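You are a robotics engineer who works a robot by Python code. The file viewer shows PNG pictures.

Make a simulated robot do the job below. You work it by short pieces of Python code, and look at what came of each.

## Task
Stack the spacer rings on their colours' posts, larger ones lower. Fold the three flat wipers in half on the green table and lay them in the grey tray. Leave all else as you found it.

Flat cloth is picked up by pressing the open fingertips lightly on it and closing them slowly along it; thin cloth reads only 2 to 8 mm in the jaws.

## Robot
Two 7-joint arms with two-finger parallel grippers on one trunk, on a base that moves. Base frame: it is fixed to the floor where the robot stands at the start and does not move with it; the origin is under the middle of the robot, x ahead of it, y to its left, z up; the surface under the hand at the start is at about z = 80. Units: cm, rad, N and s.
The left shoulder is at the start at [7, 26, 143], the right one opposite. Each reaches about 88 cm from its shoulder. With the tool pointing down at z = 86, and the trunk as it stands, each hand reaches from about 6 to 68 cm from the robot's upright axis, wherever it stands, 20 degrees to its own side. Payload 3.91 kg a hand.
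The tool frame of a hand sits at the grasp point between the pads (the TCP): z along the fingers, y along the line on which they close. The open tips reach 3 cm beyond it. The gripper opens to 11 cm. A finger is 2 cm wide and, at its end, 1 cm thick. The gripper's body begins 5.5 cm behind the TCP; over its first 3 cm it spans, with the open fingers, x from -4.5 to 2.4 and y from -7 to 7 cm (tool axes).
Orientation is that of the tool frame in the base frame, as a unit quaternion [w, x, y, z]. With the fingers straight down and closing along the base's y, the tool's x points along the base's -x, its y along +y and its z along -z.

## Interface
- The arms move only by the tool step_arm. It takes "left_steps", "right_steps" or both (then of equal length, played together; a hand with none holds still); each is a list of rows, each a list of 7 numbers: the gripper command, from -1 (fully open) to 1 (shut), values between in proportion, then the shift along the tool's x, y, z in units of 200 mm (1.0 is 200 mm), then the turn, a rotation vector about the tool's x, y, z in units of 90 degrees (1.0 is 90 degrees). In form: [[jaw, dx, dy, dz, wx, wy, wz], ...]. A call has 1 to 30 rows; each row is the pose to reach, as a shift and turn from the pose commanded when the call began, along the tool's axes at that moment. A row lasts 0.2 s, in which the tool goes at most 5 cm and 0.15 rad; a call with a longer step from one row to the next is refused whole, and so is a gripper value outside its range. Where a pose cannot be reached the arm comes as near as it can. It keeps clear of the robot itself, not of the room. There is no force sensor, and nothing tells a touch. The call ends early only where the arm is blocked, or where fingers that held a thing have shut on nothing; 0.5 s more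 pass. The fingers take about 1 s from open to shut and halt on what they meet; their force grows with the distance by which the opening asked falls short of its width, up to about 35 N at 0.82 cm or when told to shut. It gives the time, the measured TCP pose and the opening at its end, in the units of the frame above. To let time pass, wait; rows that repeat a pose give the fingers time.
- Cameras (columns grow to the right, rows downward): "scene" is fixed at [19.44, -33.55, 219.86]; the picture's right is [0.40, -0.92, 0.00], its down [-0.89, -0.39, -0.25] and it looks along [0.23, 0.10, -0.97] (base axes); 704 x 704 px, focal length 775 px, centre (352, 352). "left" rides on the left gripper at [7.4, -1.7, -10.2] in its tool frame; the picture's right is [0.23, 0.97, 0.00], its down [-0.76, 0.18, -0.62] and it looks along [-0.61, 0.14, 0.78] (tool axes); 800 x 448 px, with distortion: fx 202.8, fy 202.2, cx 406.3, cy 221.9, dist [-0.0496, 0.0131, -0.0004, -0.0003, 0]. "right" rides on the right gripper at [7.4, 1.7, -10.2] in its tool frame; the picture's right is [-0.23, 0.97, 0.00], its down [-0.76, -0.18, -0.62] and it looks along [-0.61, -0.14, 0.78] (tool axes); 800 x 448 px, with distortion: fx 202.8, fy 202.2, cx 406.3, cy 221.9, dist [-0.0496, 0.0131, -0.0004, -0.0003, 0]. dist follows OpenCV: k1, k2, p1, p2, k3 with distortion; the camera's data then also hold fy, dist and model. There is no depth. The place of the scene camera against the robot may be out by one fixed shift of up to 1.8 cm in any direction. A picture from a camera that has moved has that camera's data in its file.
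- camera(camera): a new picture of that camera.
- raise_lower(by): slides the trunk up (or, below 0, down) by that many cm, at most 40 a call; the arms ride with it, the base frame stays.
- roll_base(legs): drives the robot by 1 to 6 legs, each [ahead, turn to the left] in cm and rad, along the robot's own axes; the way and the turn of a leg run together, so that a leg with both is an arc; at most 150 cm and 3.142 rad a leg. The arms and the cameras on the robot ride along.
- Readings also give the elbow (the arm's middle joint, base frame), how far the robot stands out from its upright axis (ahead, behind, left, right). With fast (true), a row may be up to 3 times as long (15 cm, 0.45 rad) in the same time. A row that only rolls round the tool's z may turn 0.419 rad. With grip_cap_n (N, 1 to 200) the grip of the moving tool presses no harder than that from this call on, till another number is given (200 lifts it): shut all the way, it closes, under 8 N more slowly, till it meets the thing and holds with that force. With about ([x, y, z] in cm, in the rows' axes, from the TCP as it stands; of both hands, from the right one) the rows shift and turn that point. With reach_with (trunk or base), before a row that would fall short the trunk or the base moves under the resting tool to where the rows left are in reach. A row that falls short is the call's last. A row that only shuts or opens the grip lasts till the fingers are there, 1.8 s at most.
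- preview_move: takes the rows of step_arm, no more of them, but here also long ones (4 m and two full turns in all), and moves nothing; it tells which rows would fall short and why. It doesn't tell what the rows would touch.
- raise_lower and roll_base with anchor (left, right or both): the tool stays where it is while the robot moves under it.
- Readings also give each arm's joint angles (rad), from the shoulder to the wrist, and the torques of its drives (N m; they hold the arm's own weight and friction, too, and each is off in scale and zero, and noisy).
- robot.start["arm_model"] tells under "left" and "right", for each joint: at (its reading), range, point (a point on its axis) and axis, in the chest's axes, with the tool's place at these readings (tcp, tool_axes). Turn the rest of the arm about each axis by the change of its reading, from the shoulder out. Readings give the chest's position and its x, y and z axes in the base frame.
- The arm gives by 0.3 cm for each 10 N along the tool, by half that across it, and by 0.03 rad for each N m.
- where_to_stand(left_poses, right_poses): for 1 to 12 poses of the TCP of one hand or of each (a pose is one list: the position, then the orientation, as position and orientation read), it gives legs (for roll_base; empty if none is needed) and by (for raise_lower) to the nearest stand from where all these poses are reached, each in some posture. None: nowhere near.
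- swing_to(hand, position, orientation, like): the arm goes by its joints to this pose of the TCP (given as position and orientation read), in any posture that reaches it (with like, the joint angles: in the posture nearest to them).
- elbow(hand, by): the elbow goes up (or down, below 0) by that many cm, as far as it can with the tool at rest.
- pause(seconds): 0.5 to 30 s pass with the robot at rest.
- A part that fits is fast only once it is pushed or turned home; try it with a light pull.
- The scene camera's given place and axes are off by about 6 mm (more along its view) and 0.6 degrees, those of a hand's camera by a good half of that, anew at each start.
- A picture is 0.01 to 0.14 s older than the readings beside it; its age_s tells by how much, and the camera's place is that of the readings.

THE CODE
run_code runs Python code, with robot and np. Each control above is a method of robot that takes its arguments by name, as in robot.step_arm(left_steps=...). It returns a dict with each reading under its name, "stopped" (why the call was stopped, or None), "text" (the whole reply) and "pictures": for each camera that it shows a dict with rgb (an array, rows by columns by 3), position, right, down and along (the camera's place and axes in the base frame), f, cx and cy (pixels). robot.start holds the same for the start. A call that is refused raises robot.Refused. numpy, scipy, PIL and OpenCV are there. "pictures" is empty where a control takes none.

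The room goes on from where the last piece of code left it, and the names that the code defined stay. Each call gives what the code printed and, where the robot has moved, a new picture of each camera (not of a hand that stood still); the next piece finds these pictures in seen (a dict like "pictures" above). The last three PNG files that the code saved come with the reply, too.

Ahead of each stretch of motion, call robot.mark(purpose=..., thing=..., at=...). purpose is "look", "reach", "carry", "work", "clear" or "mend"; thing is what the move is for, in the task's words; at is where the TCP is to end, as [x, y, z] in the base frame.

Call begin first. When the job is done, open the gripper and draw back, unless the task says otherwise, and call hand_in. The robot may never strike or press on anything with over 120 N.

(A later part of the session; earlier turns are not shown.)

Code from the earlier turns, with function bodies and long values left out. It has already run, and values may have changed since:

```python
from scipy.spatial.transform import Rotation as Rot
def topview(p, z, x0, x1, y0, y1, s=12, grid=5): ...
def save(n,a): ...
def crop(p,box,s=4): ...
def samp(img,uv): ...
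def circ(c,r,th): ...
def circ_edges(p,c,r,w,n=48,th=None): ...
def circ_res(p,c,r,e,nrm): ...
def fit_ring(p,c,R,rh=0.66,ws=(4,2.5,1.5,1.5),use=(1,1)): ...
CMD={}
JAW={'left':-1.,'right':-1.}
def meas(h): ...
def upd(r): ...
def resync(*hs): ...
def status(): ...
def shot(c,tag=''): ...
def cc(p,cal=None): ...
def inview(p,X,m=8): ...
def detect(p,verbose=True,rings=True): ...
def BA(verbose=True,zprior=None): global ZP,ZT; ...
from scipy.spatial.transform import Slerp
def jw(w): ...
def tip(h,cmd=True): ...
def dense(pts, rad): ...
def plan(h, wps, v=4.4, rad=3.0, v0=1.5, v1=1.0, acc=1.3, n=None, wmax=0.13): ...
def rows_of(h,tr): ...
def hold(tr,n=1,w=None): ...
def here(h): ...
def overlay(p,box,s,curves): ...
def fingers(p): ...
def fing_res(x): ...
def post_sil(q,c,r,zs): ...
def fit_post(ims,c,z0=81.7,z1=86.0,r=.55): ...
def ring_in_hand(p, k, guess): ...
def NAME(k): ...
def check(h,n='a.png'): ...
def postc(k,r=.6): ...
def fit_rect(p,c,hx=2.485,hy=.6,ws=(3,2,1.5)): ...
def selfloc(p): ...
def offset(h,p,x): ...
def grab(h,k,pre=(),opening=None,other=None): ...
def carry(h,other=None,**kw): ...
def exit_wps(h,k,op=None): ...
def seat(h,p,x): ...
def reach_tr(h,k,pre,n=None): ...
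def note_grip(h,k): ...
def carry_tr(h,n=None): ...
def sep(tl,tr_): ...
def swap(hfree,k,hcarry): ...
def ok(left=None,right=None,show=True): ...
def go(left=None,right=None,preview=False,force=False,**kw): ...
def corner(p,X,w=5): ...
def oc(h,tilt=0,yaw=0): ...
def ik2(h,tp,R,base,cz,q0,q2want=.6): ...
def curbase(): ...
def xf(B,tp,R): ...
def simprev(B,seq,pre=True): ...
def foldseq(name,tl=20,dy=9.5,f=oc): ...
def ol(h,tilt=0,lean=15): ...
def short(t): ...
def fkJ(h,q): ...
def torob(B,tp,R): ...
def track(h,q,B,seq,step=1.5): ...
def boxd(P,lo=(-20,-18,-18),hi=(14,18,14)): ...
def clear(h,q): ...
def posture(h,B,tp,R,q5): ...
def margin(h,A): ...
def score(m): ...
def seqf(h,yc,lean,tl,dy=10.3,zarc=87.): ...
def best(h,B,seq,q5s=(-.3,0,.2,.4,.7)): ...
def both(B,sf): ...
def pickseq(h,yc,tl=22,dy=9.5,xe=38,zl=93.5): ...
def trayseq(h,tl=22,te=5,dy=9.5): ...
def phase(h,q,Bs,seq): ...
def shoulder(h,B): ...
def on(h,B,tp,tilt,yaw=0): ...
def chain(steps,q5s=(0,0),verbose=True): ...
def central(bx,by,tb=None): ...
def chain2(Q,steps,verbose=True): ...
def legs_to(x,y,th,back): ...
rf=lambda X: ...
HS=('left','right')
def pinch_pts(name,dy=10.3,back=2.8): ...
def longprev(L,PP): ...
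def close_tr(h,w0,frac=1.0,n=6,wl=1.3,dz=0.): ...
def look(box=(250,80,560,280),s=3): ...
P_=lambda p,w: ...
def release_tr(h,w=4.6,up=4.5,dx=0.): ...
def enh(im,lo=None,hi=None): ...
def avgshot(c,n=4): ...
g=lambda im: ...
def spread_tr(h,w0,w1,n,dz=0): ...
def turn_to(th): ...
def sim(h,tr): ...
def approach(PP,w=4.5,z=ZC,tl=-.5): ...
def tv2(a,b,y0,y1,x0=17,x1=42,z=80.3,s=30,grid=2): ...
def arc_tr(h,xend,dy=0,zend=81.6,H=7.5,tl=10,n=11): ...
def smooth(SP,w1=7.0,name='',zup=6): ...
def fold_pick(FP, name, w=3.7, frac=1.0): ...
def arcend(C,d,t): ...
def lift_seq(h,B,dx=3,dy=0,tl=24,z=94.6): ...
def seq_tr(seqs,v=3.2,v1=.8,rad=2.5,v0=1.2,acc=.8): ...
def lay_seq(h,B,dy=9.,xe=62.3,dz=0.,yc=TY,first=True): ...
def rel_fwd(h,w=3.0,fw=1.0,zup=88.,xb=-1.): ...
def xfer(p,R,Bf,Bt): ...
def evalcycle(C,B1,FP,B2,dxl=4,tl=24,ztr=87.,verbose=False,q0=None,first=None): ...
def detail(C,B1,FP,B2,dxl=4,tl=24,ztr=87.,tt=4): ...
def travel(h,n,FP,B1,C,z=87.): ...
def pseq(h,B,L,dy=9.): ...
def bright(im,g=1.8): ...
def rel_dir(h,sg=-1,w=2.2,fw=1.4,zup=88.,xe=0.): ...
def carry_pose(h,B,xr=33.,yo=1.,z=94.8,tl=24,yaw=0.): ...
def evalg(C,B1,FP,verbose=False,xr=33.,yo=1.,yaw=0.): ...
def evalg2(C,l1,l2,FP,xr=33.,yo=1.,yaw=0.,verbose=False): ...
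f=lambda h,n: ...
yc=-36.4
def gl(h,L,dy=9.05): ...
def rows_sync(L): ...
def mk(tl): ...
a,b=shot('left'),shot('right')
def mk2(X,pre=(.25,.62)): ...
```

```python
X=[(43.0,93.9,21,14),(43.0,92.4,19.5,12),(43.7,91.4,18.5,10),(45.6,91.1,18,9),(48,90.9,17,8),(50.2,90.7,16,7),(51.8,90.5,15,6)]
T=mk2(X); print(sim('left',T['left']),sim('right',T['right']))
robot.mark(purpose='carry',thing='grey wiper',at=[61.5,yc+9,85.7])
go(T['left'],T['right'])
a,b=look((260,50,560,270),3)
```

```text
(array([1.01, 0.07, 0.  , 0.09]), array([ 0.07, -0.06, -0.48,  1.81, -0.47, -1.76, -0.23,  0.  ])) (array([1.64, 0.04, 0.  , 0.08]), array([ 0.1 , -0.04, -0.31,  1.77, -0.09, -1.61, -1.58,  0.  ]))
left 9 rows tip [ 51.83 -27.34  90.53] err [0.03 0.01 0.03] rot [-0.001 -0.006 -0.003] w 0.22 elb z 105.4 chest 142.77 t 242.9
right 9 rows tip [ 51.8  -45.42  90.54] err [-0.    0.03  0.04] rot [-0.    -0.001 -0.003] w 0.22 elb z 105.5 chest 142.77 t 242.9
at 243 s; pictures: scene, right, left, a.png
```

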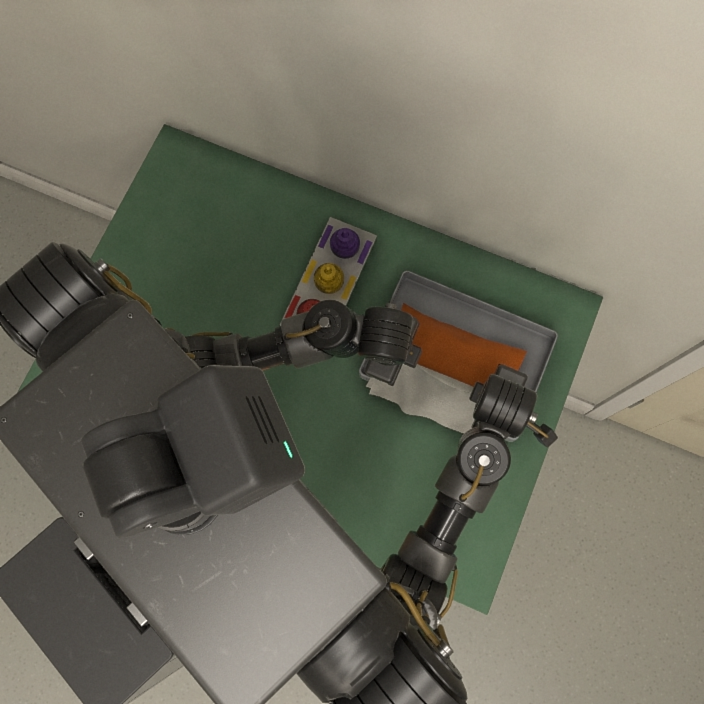

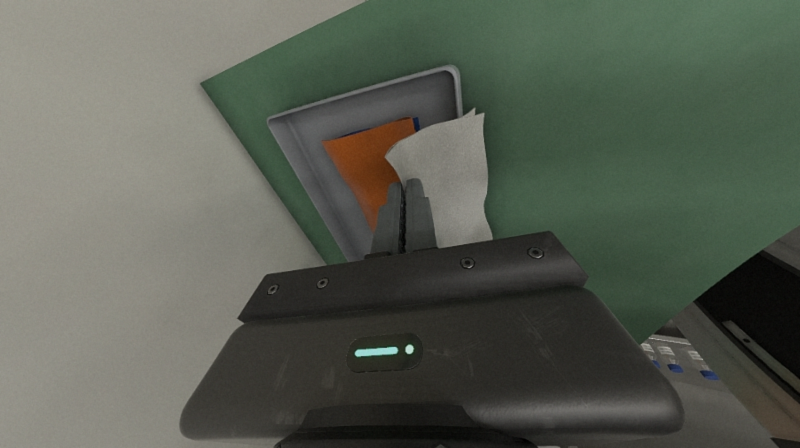

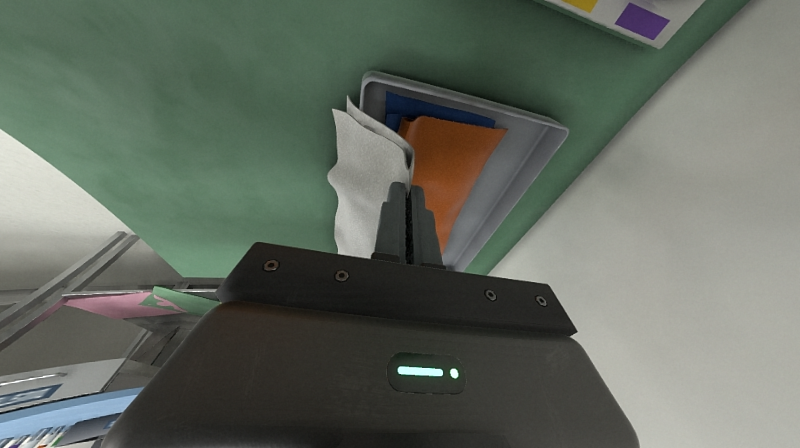

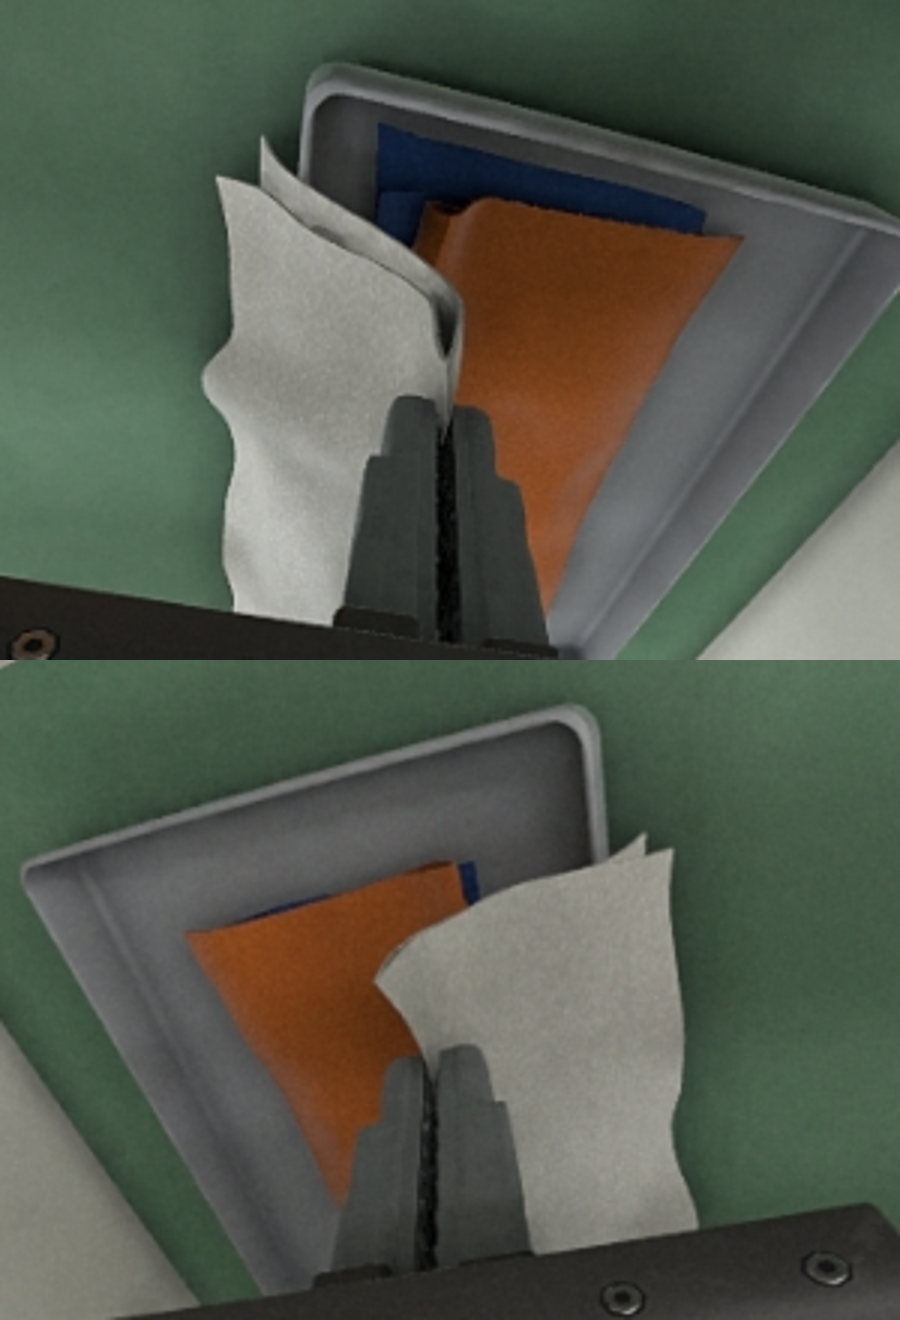

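```python
X=[(53,90.3,14.5,5.5),(54.8,89.9,13.5,5),(56.5,89.3,12.5,4),(58,88.4,11.5,3),(59.3,87.1,10.5,2.5),(60.3,85.7,9.5,2),(60.9,84.6,8.5,1.5)]
T=rows_sync(X); print(sim('left',T['left']),sim('right',T['right']))
go(T['left'],T['right'])
a,b=look((220,50,600,260),3)
save('t.png',tv2(a,b,-54,-20,44,70,81.8,s=30))
```

```text
(array([0.75, 0.15, 0.  , 0.08]), array([ 0.28, -0.05, -0.41,  1.38, -0.44, -1.57, -0.32,  0.  ])) (array([0.13, 0.17, 0.  , 0.11]), array([ 0.4 , -0.13, -0.32,  1.16, -0.08, -1.42, -1.55,  0.  ]))
left 7 rows tip [ 60.89 -27.37  84.59] err [-0.01 -0.02 -0.01] rot [-0.001 -0.005 -0.003] w 0.22 elb z 107.2 chest 142.77 t 245.0
right 7 rows tip [ 60.87 -45.43  84.59] err [-0.03  0.02 -0.01] rot [-0.     0.001 -0.001] w 0.22 elb z 109.4 chest 142.77 t 245.0
at 245 s; pictures: scene, right, left, a.png, t.png
```

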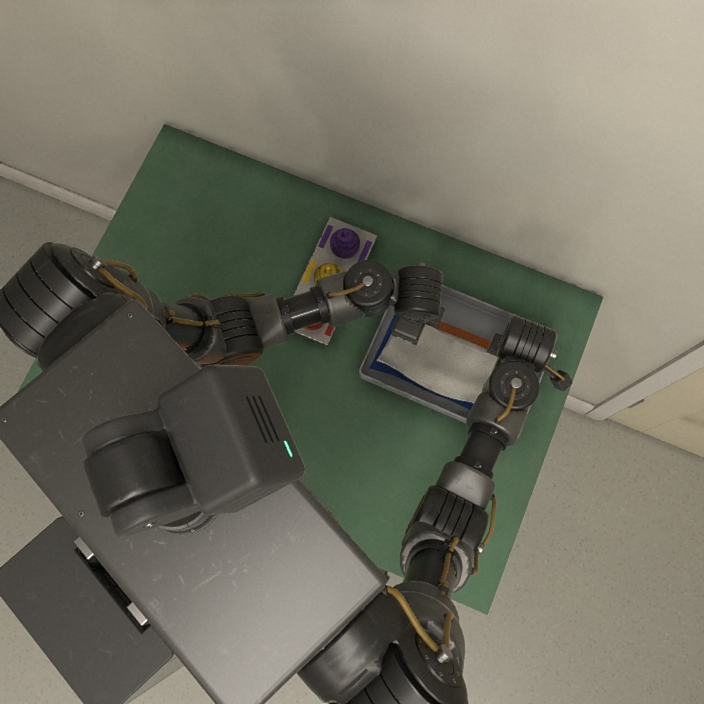

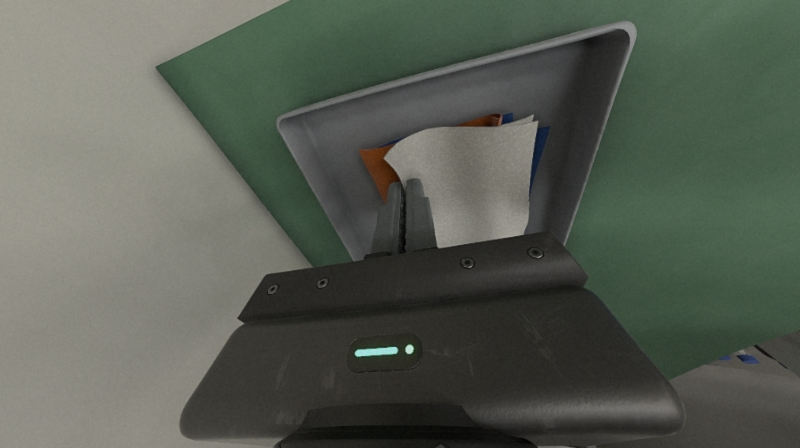

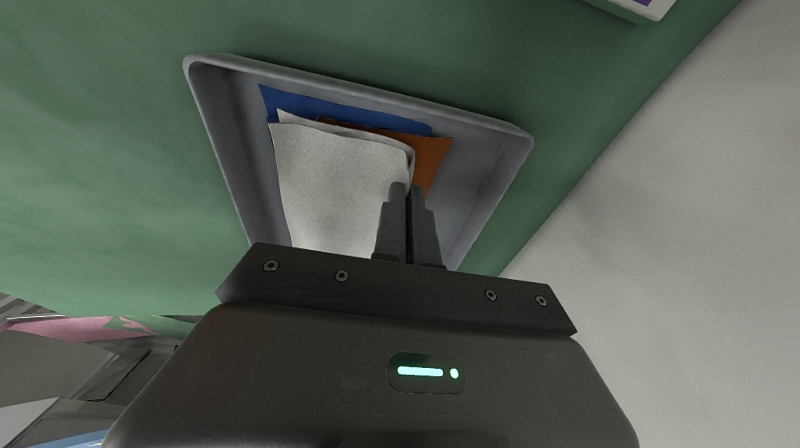

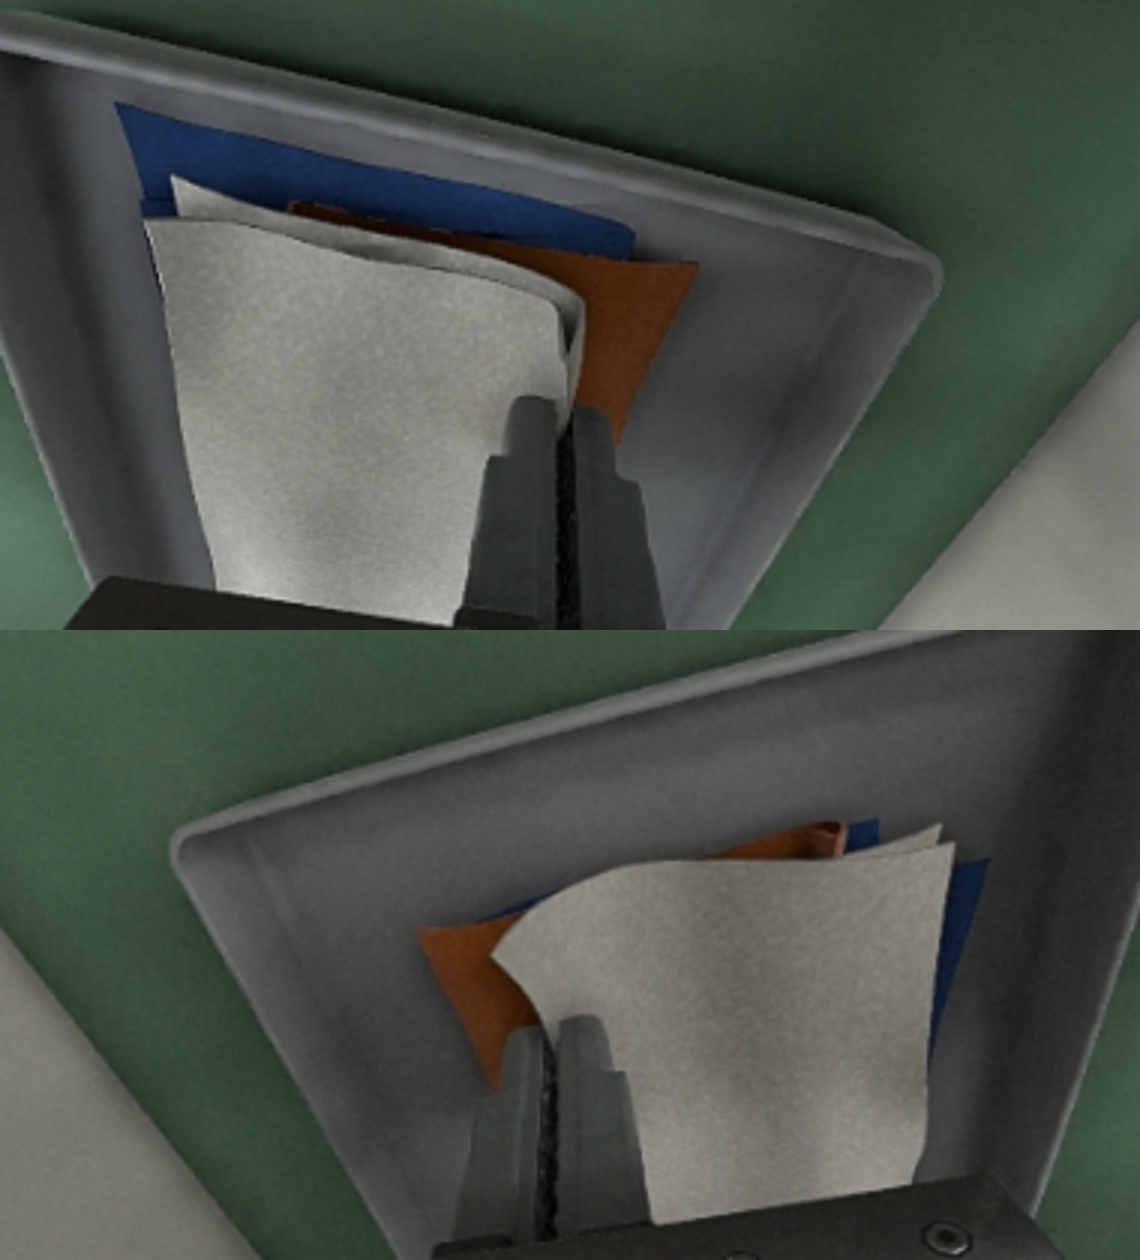

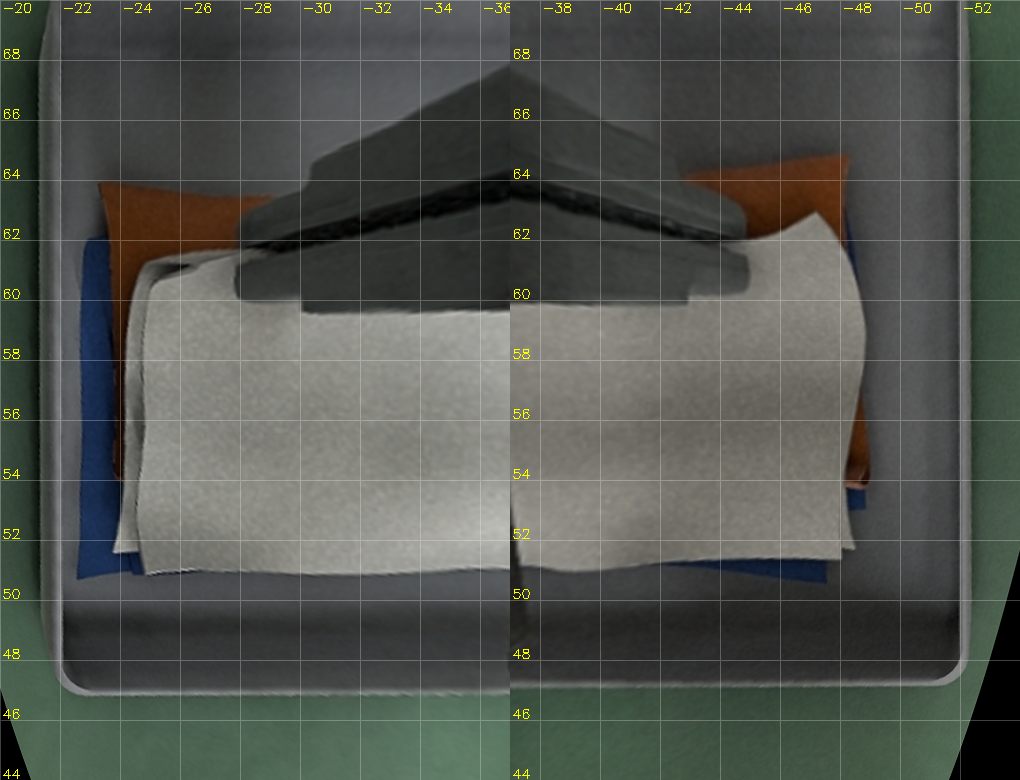

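```python
def avg(cam,n=4):
    p=shot(cam); p=dict(p); p['rgb']=np.mean([p['rgb'].astype(float)]+[shot(cam)['rgb'].astype(float) for _ in range(n-1)],0).astype(np.uint8); return p
a,b=avg('left'),avg('right')
print(np.round(cc(a)['position'],1),np.round(cc(b)['position'],1))
save('a.png',np.vstack([bright(crop(a,(255,90,385,150),10),1.5),bright(crop(b,(430,95,560,155),10),1.5)]))
```

```text
[ 57.6 -19.4  97.2] [ 57.1 -52.8  97.8]
at 245 s; pictures: a.png
```

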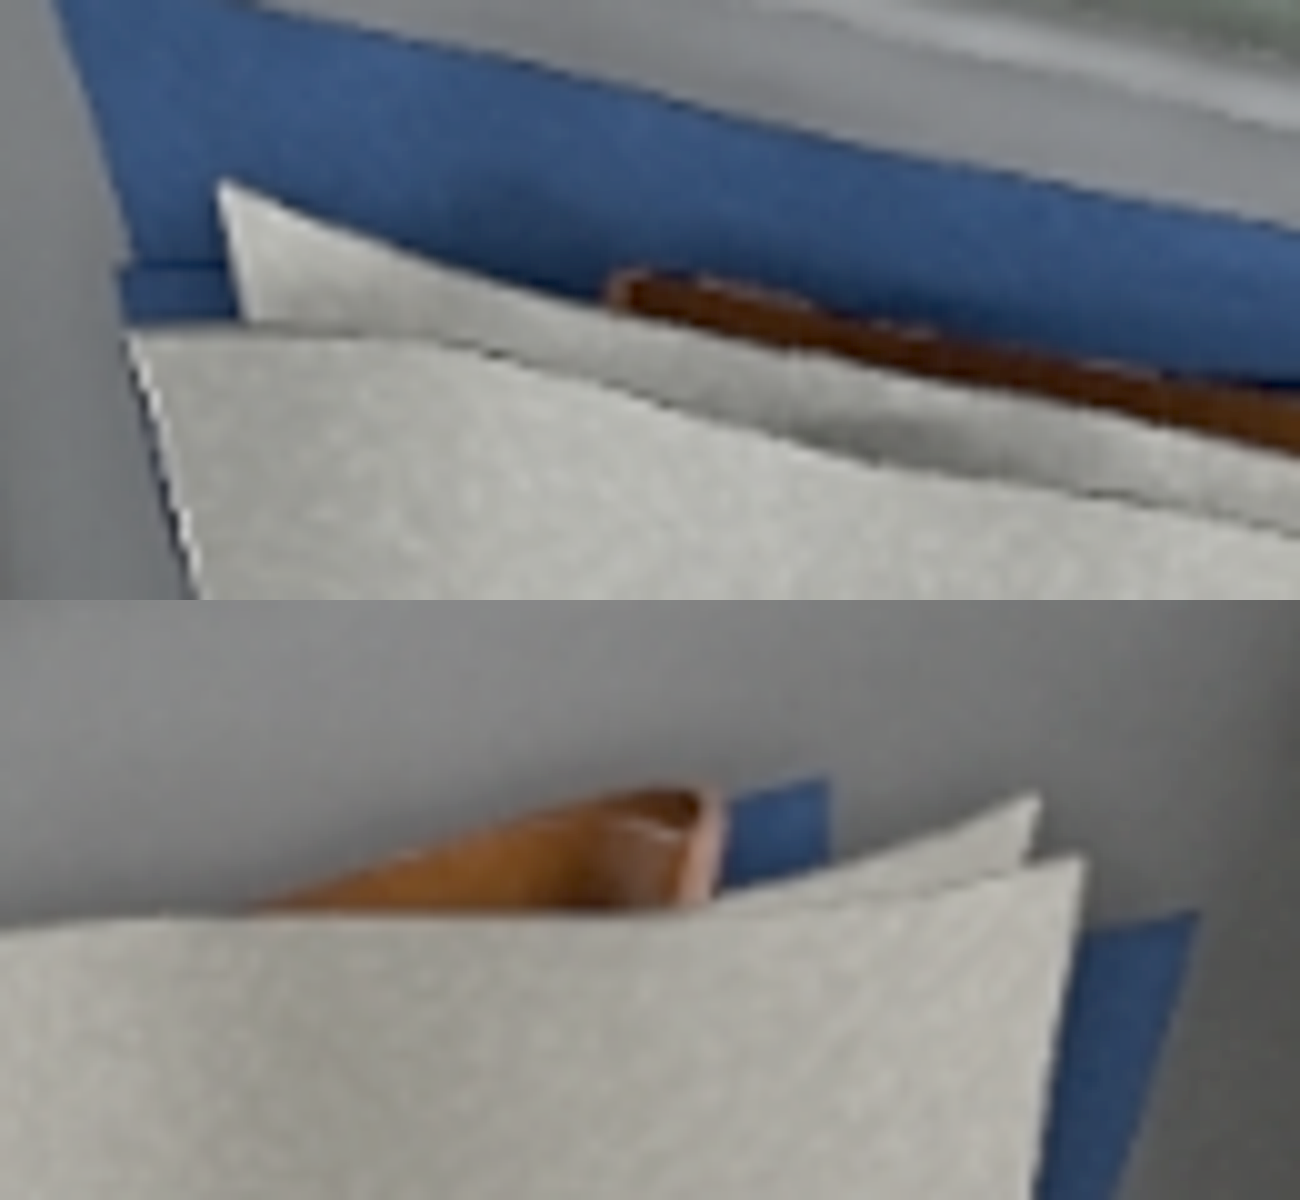

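```python
X=[(60.8,84.1,8,1.5),(60.4,83.4,8,1.5),(59.9,82.95,8,1.5),(59.45,82.75,8,1.5),(59.2,82.7,8,1.5)]
T=rows_sync(X); print(sim('left',T['left']),sim('right',T['right']))
robot.mark(purpose='carry',thing='grey wiper',at=T['left'][-1][0].tolist())
go(T['left'],T['right'])
a,b=avg('left'),avg('right')
save('a.png',np.vstack([bright(crop(a,(245,90,465,210),6),1.4),bright(crop(b,(350,95,570,215),6),1.4)]))
save('t.png',tv2(a,b,-54,-20,44,70,81.8,s=30))
```

```text
(array([1.29, 0.26, 0.  , 0.02]), array([ 0.26, -0.03, -0.47,  1.36, -0.41, -1.52, -0.29,  0.  ])) (array([0.19, 0.18, 0.  , 0.02]), array([ 0.36, -0.11, -0.33,  1.16, -0.1 , -1.39, -1.53,  0.  ]))
left 5 rows tip [ 59.24 -27.31  82.74] err [0.04 0.04 0.04] rot [-0.    -0.005 -0.003] w 0.22 elb z 106.9 chest 142.76 t 246.4
right 5 rows tip [ 59.26 -45.42  82.71] err [0.06 0.03 0.01] rot [ 0.004  0.002 -0.001] w 0.22 elb z 108.7 chest 142.76 t 246.4
at 246 s; pictures: scene, right, left, a.png, t.png
```

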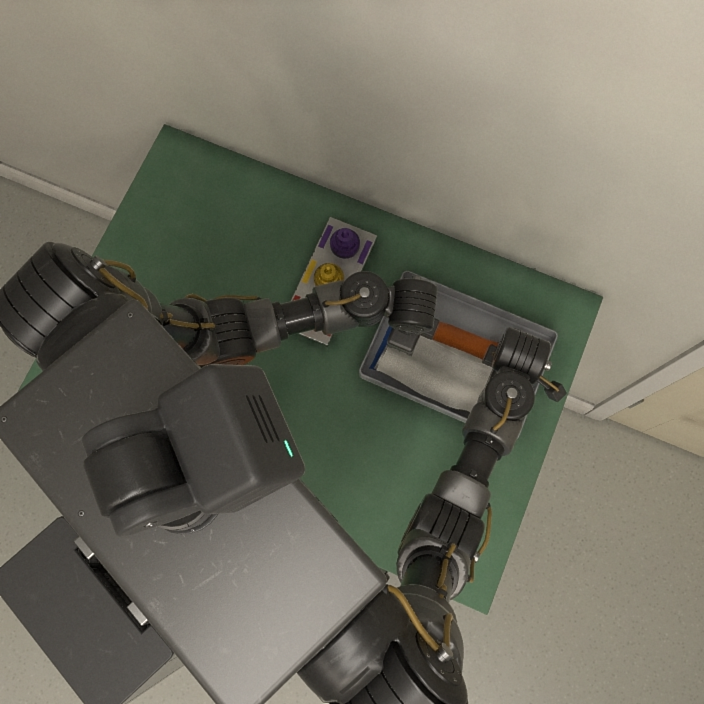

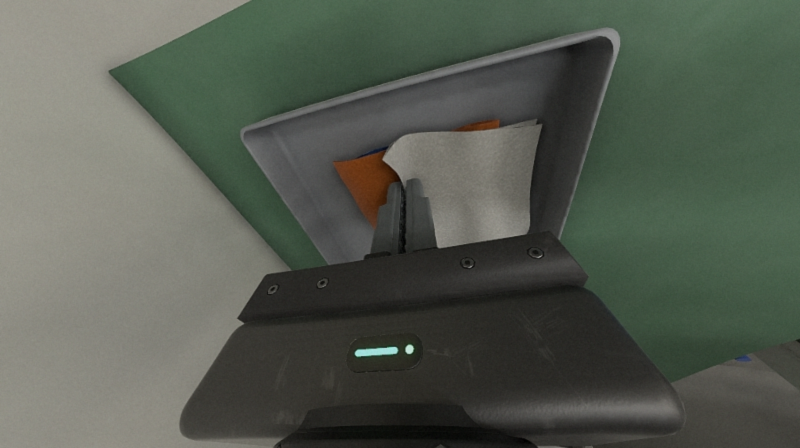

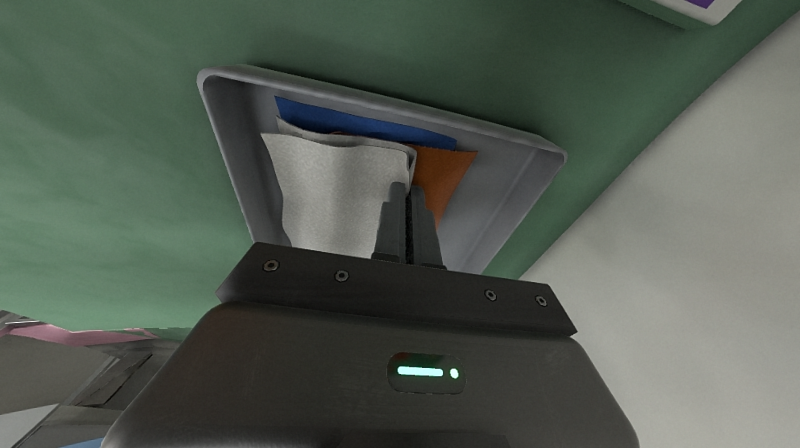

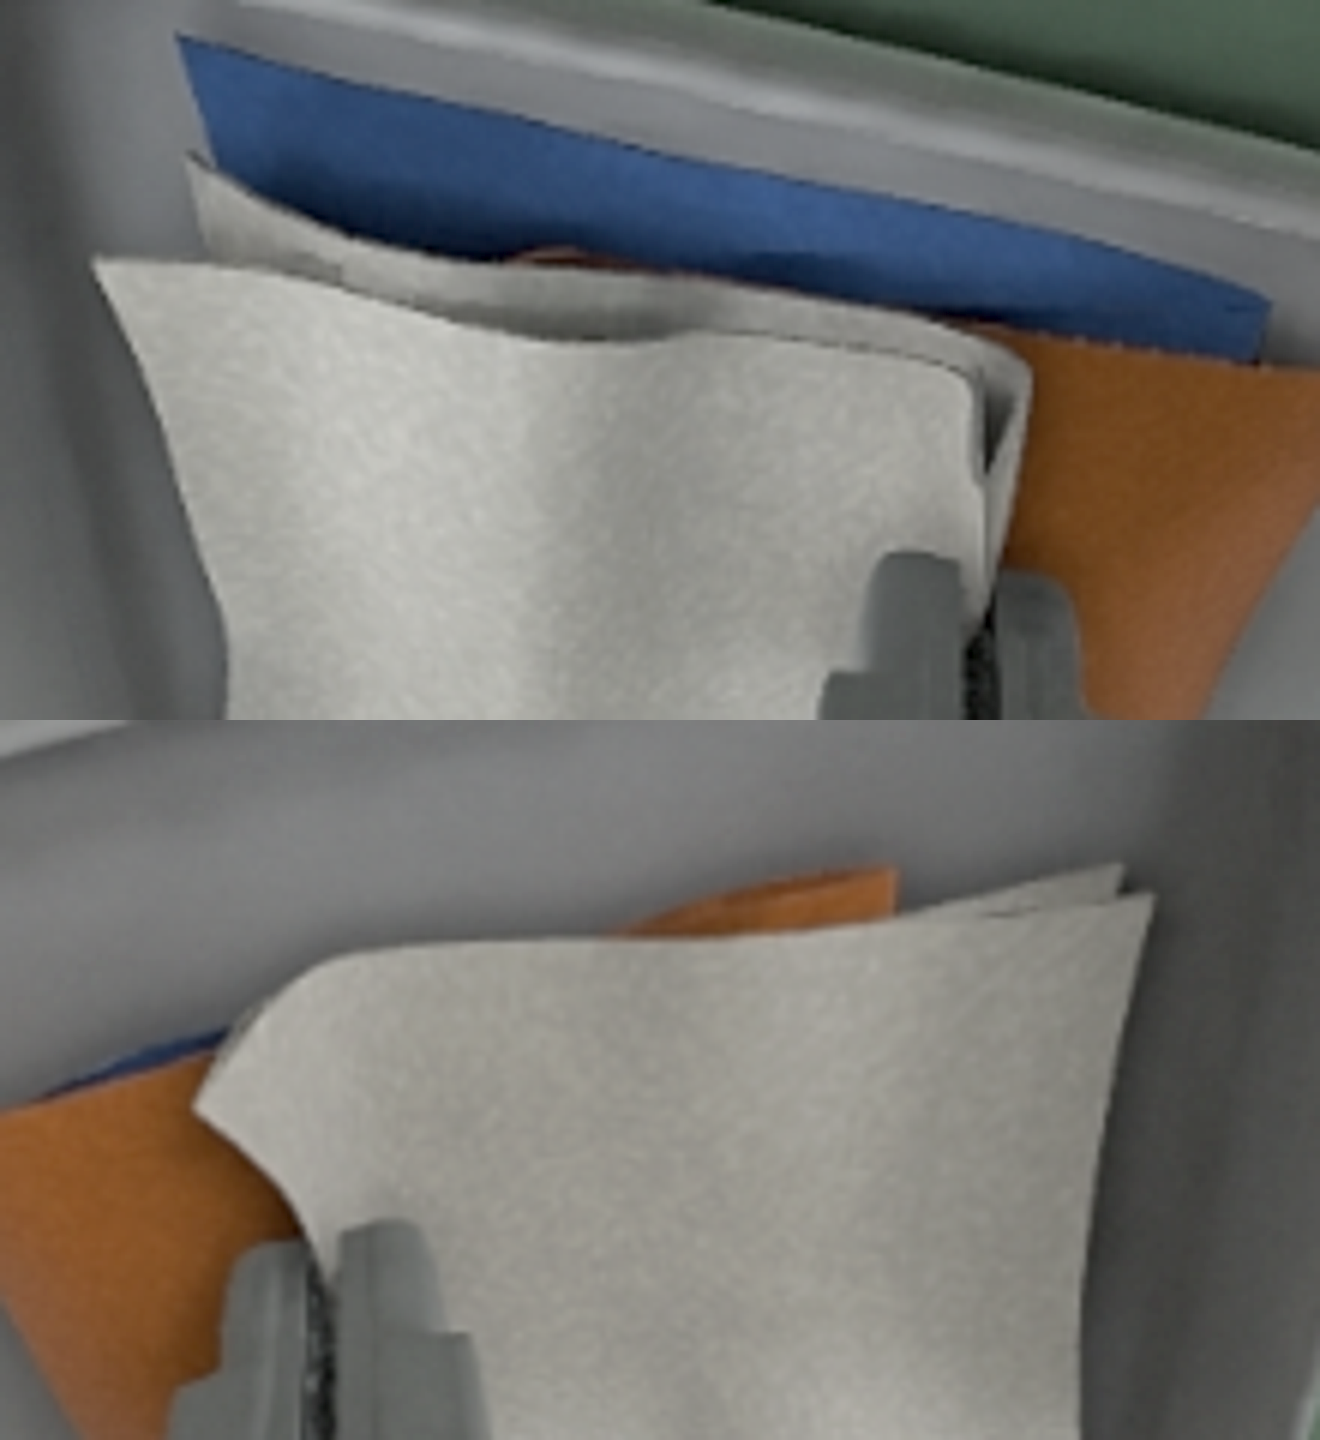

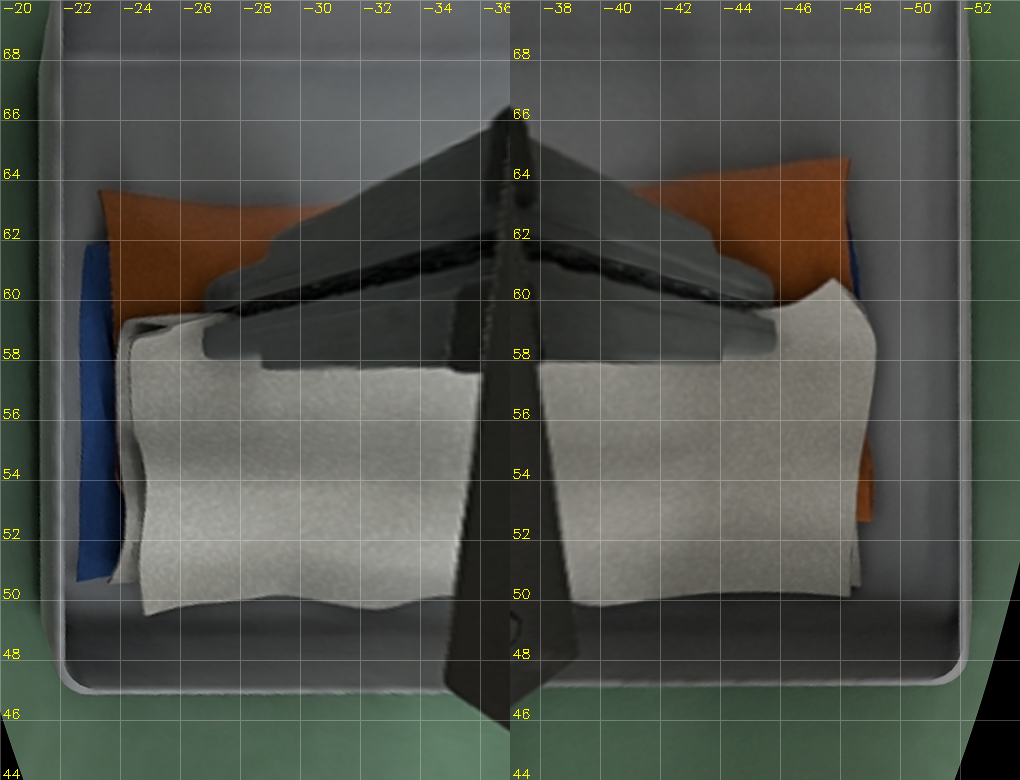

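```python
T={h:rel_dir(h,sg=1,w=2.6,fw=1.2,zup=89.,xe=-1.5) for h in HS}
for h in HS: print(sim(h,T[h]))
robot.mark(purpose='clear',thing='grey wiper',at=T['left'][-1][0].tolist())
go(T['left'],T['right'])
a,b=avg('left'),avg('right')
save('a.png',np.vstack([bright(crop(a,(250,60,510,250),4),1.2),bright(crop(b,(320,70,580,250),4),1.2)]))
save('t.png',tv2(a,b,-54,-20,44,70,81.8,s=30))
```

```text
(array([0.67, 0.18, 0.  , 0.08]), array([ 0.24, -0.1 , -0.33,  1.53, -0.48, -1.73, -0.35,  0.  ]))
(array([0.1 , 0.17, 0.  , 0.1 ]), array([ 0.38, -0.13, -0.3 ,  1.33, -0.12, -1.59, -1.53,  0.  ]))
left 8 rows tip [ 60.23 -27.32  88.98] err [ 0.03  0.03 -0.02] rot [ 0.003 -0.005 -0.005] w 2.63 elb z 107.0 chest 142.76 t 249.0
right 8 rows tip [ 60.18 -45.37  88.98] err [-0.02  0.08 -0.02] rot [ 0.004  0.002 -0.001] w 2.62 elb z 109.1 chest 142.76 t 249.0
at 249 s; pictures: scene, right, left, a.png, t.png
```

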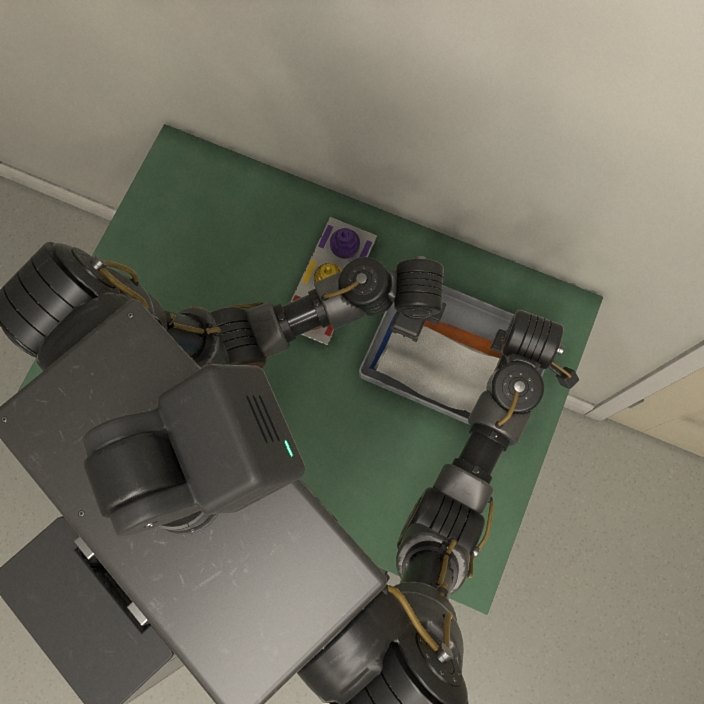

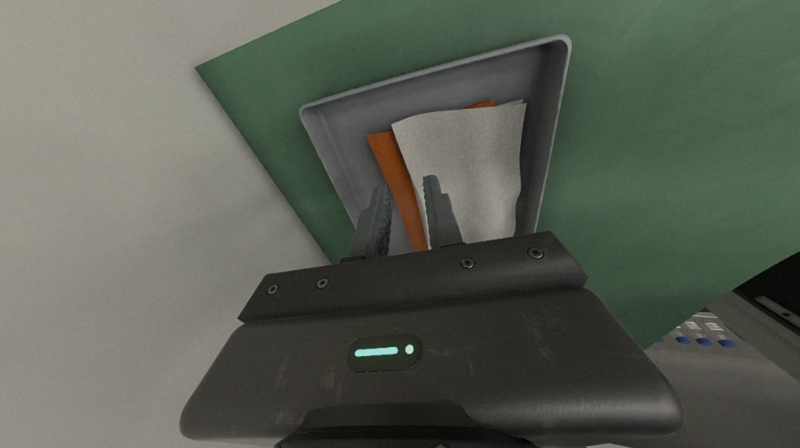

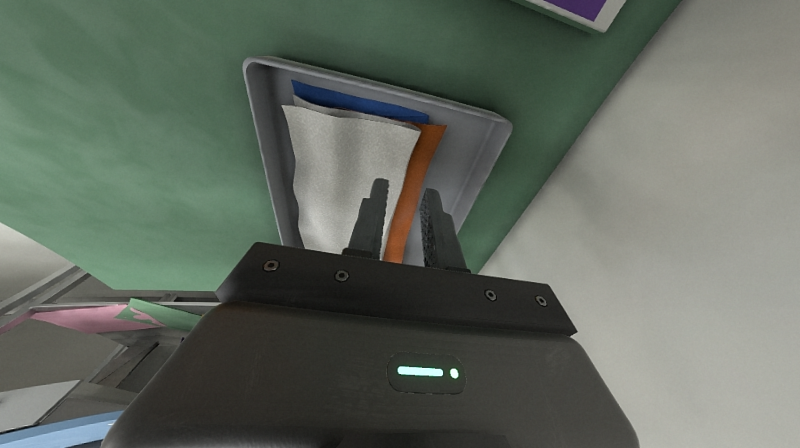

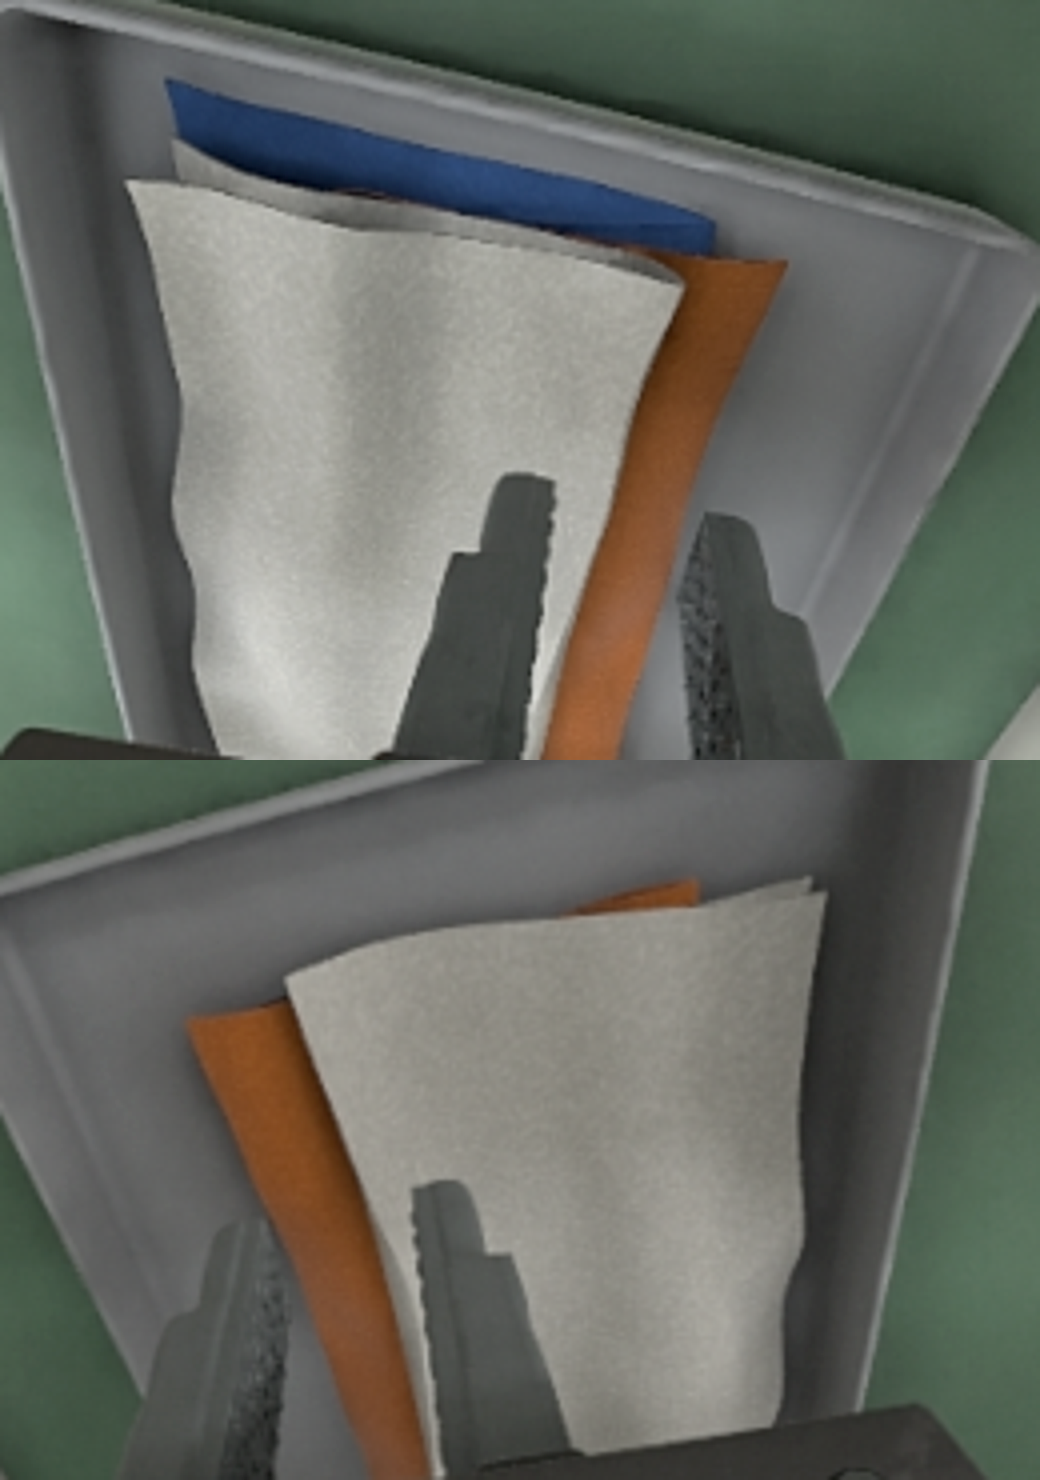

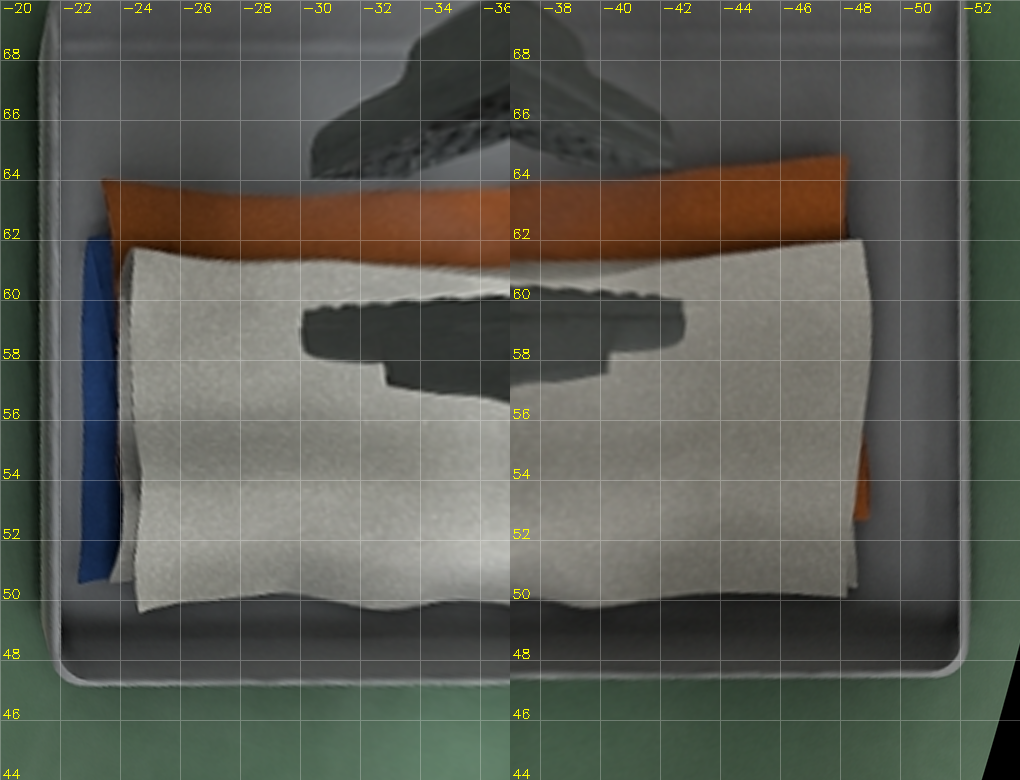

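```python
B=curbase()
EP={'left':np.array([42.,-21.,95.5]),'right':np.array([40.,-46.,95.5])}
f=lambda h,n:plan(h,[(EP[h],on(h,B,EP[h],24,-12),11.)],n=n,v1=.9)
n=max(len(f(h,None)) for h in HS); T={h:f(h,n) for h in HS}
for h in HS:
    T[h]=[(p,R,float(np.clip(j,-1,1))) for p,R,j in T[h]]; print(sim(h,T[h]),T[h][-1][2])
robot.mark(purpose='clear',thing='grey wiper',at=T['left'][-1][0].tolist())
go(T['left'],T['right'])
status()
s=avg('scene'); save('s.png',bright(crop(s,(265,200,575,455),4),1.2))
save('t.png',topview(cc(s),81.5,44,78,-56,0,s=20,grid=0))
```

```text
(array([-0.2 , -0.1 ,  0.  ,  0.08]), array([-0.43, -0.13, -0.25,  2.32, -0.56, -1.57, -0.67,  0.  ])) -1.0
(array([ 0.14, -0.05,  0.  ,  0.1 ]), array([-0.27,  0.03, -0.23,  2.27, -0.09, -1.58, -1.46,  0.  ])) -1.0
left 7 rows tip [ 42.01 -21.    95.47] err [ 0.01  0.   -0.03] rot [ 0.001 -0.003  0.002] w 11.0 elb z 107.5 chest 142.83 t 251.1
right 7 rows tip [ 39.95 -45.97  95.55] err [-0.05  0.03  0.05] rot [-0.001  0.002 -0.002] w 11.0 elb z 105.5 chest 142.83 t 251.1
left tip [ 42.01 -21.    95.47] w 11.0 elb [15.5, 5.5, 107.5] q [-0.426, -0.119, -0.258, 2.314, -0.574, -1.56, -0.646]
right tip [ 39.95 -45.97  95.55] w 11.0 elb [1.9, -41.6, 105.5] q [-0.257, 0.072, -0.278, 2.269, -0.026, -1.587, -1.454]
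chest [12.64, -15.89, 142.83] base [12.64, -15.8, -0.409] t 251.1 stopped None
at 251 s; pictures: scene, right, left, s.png, t.png
```

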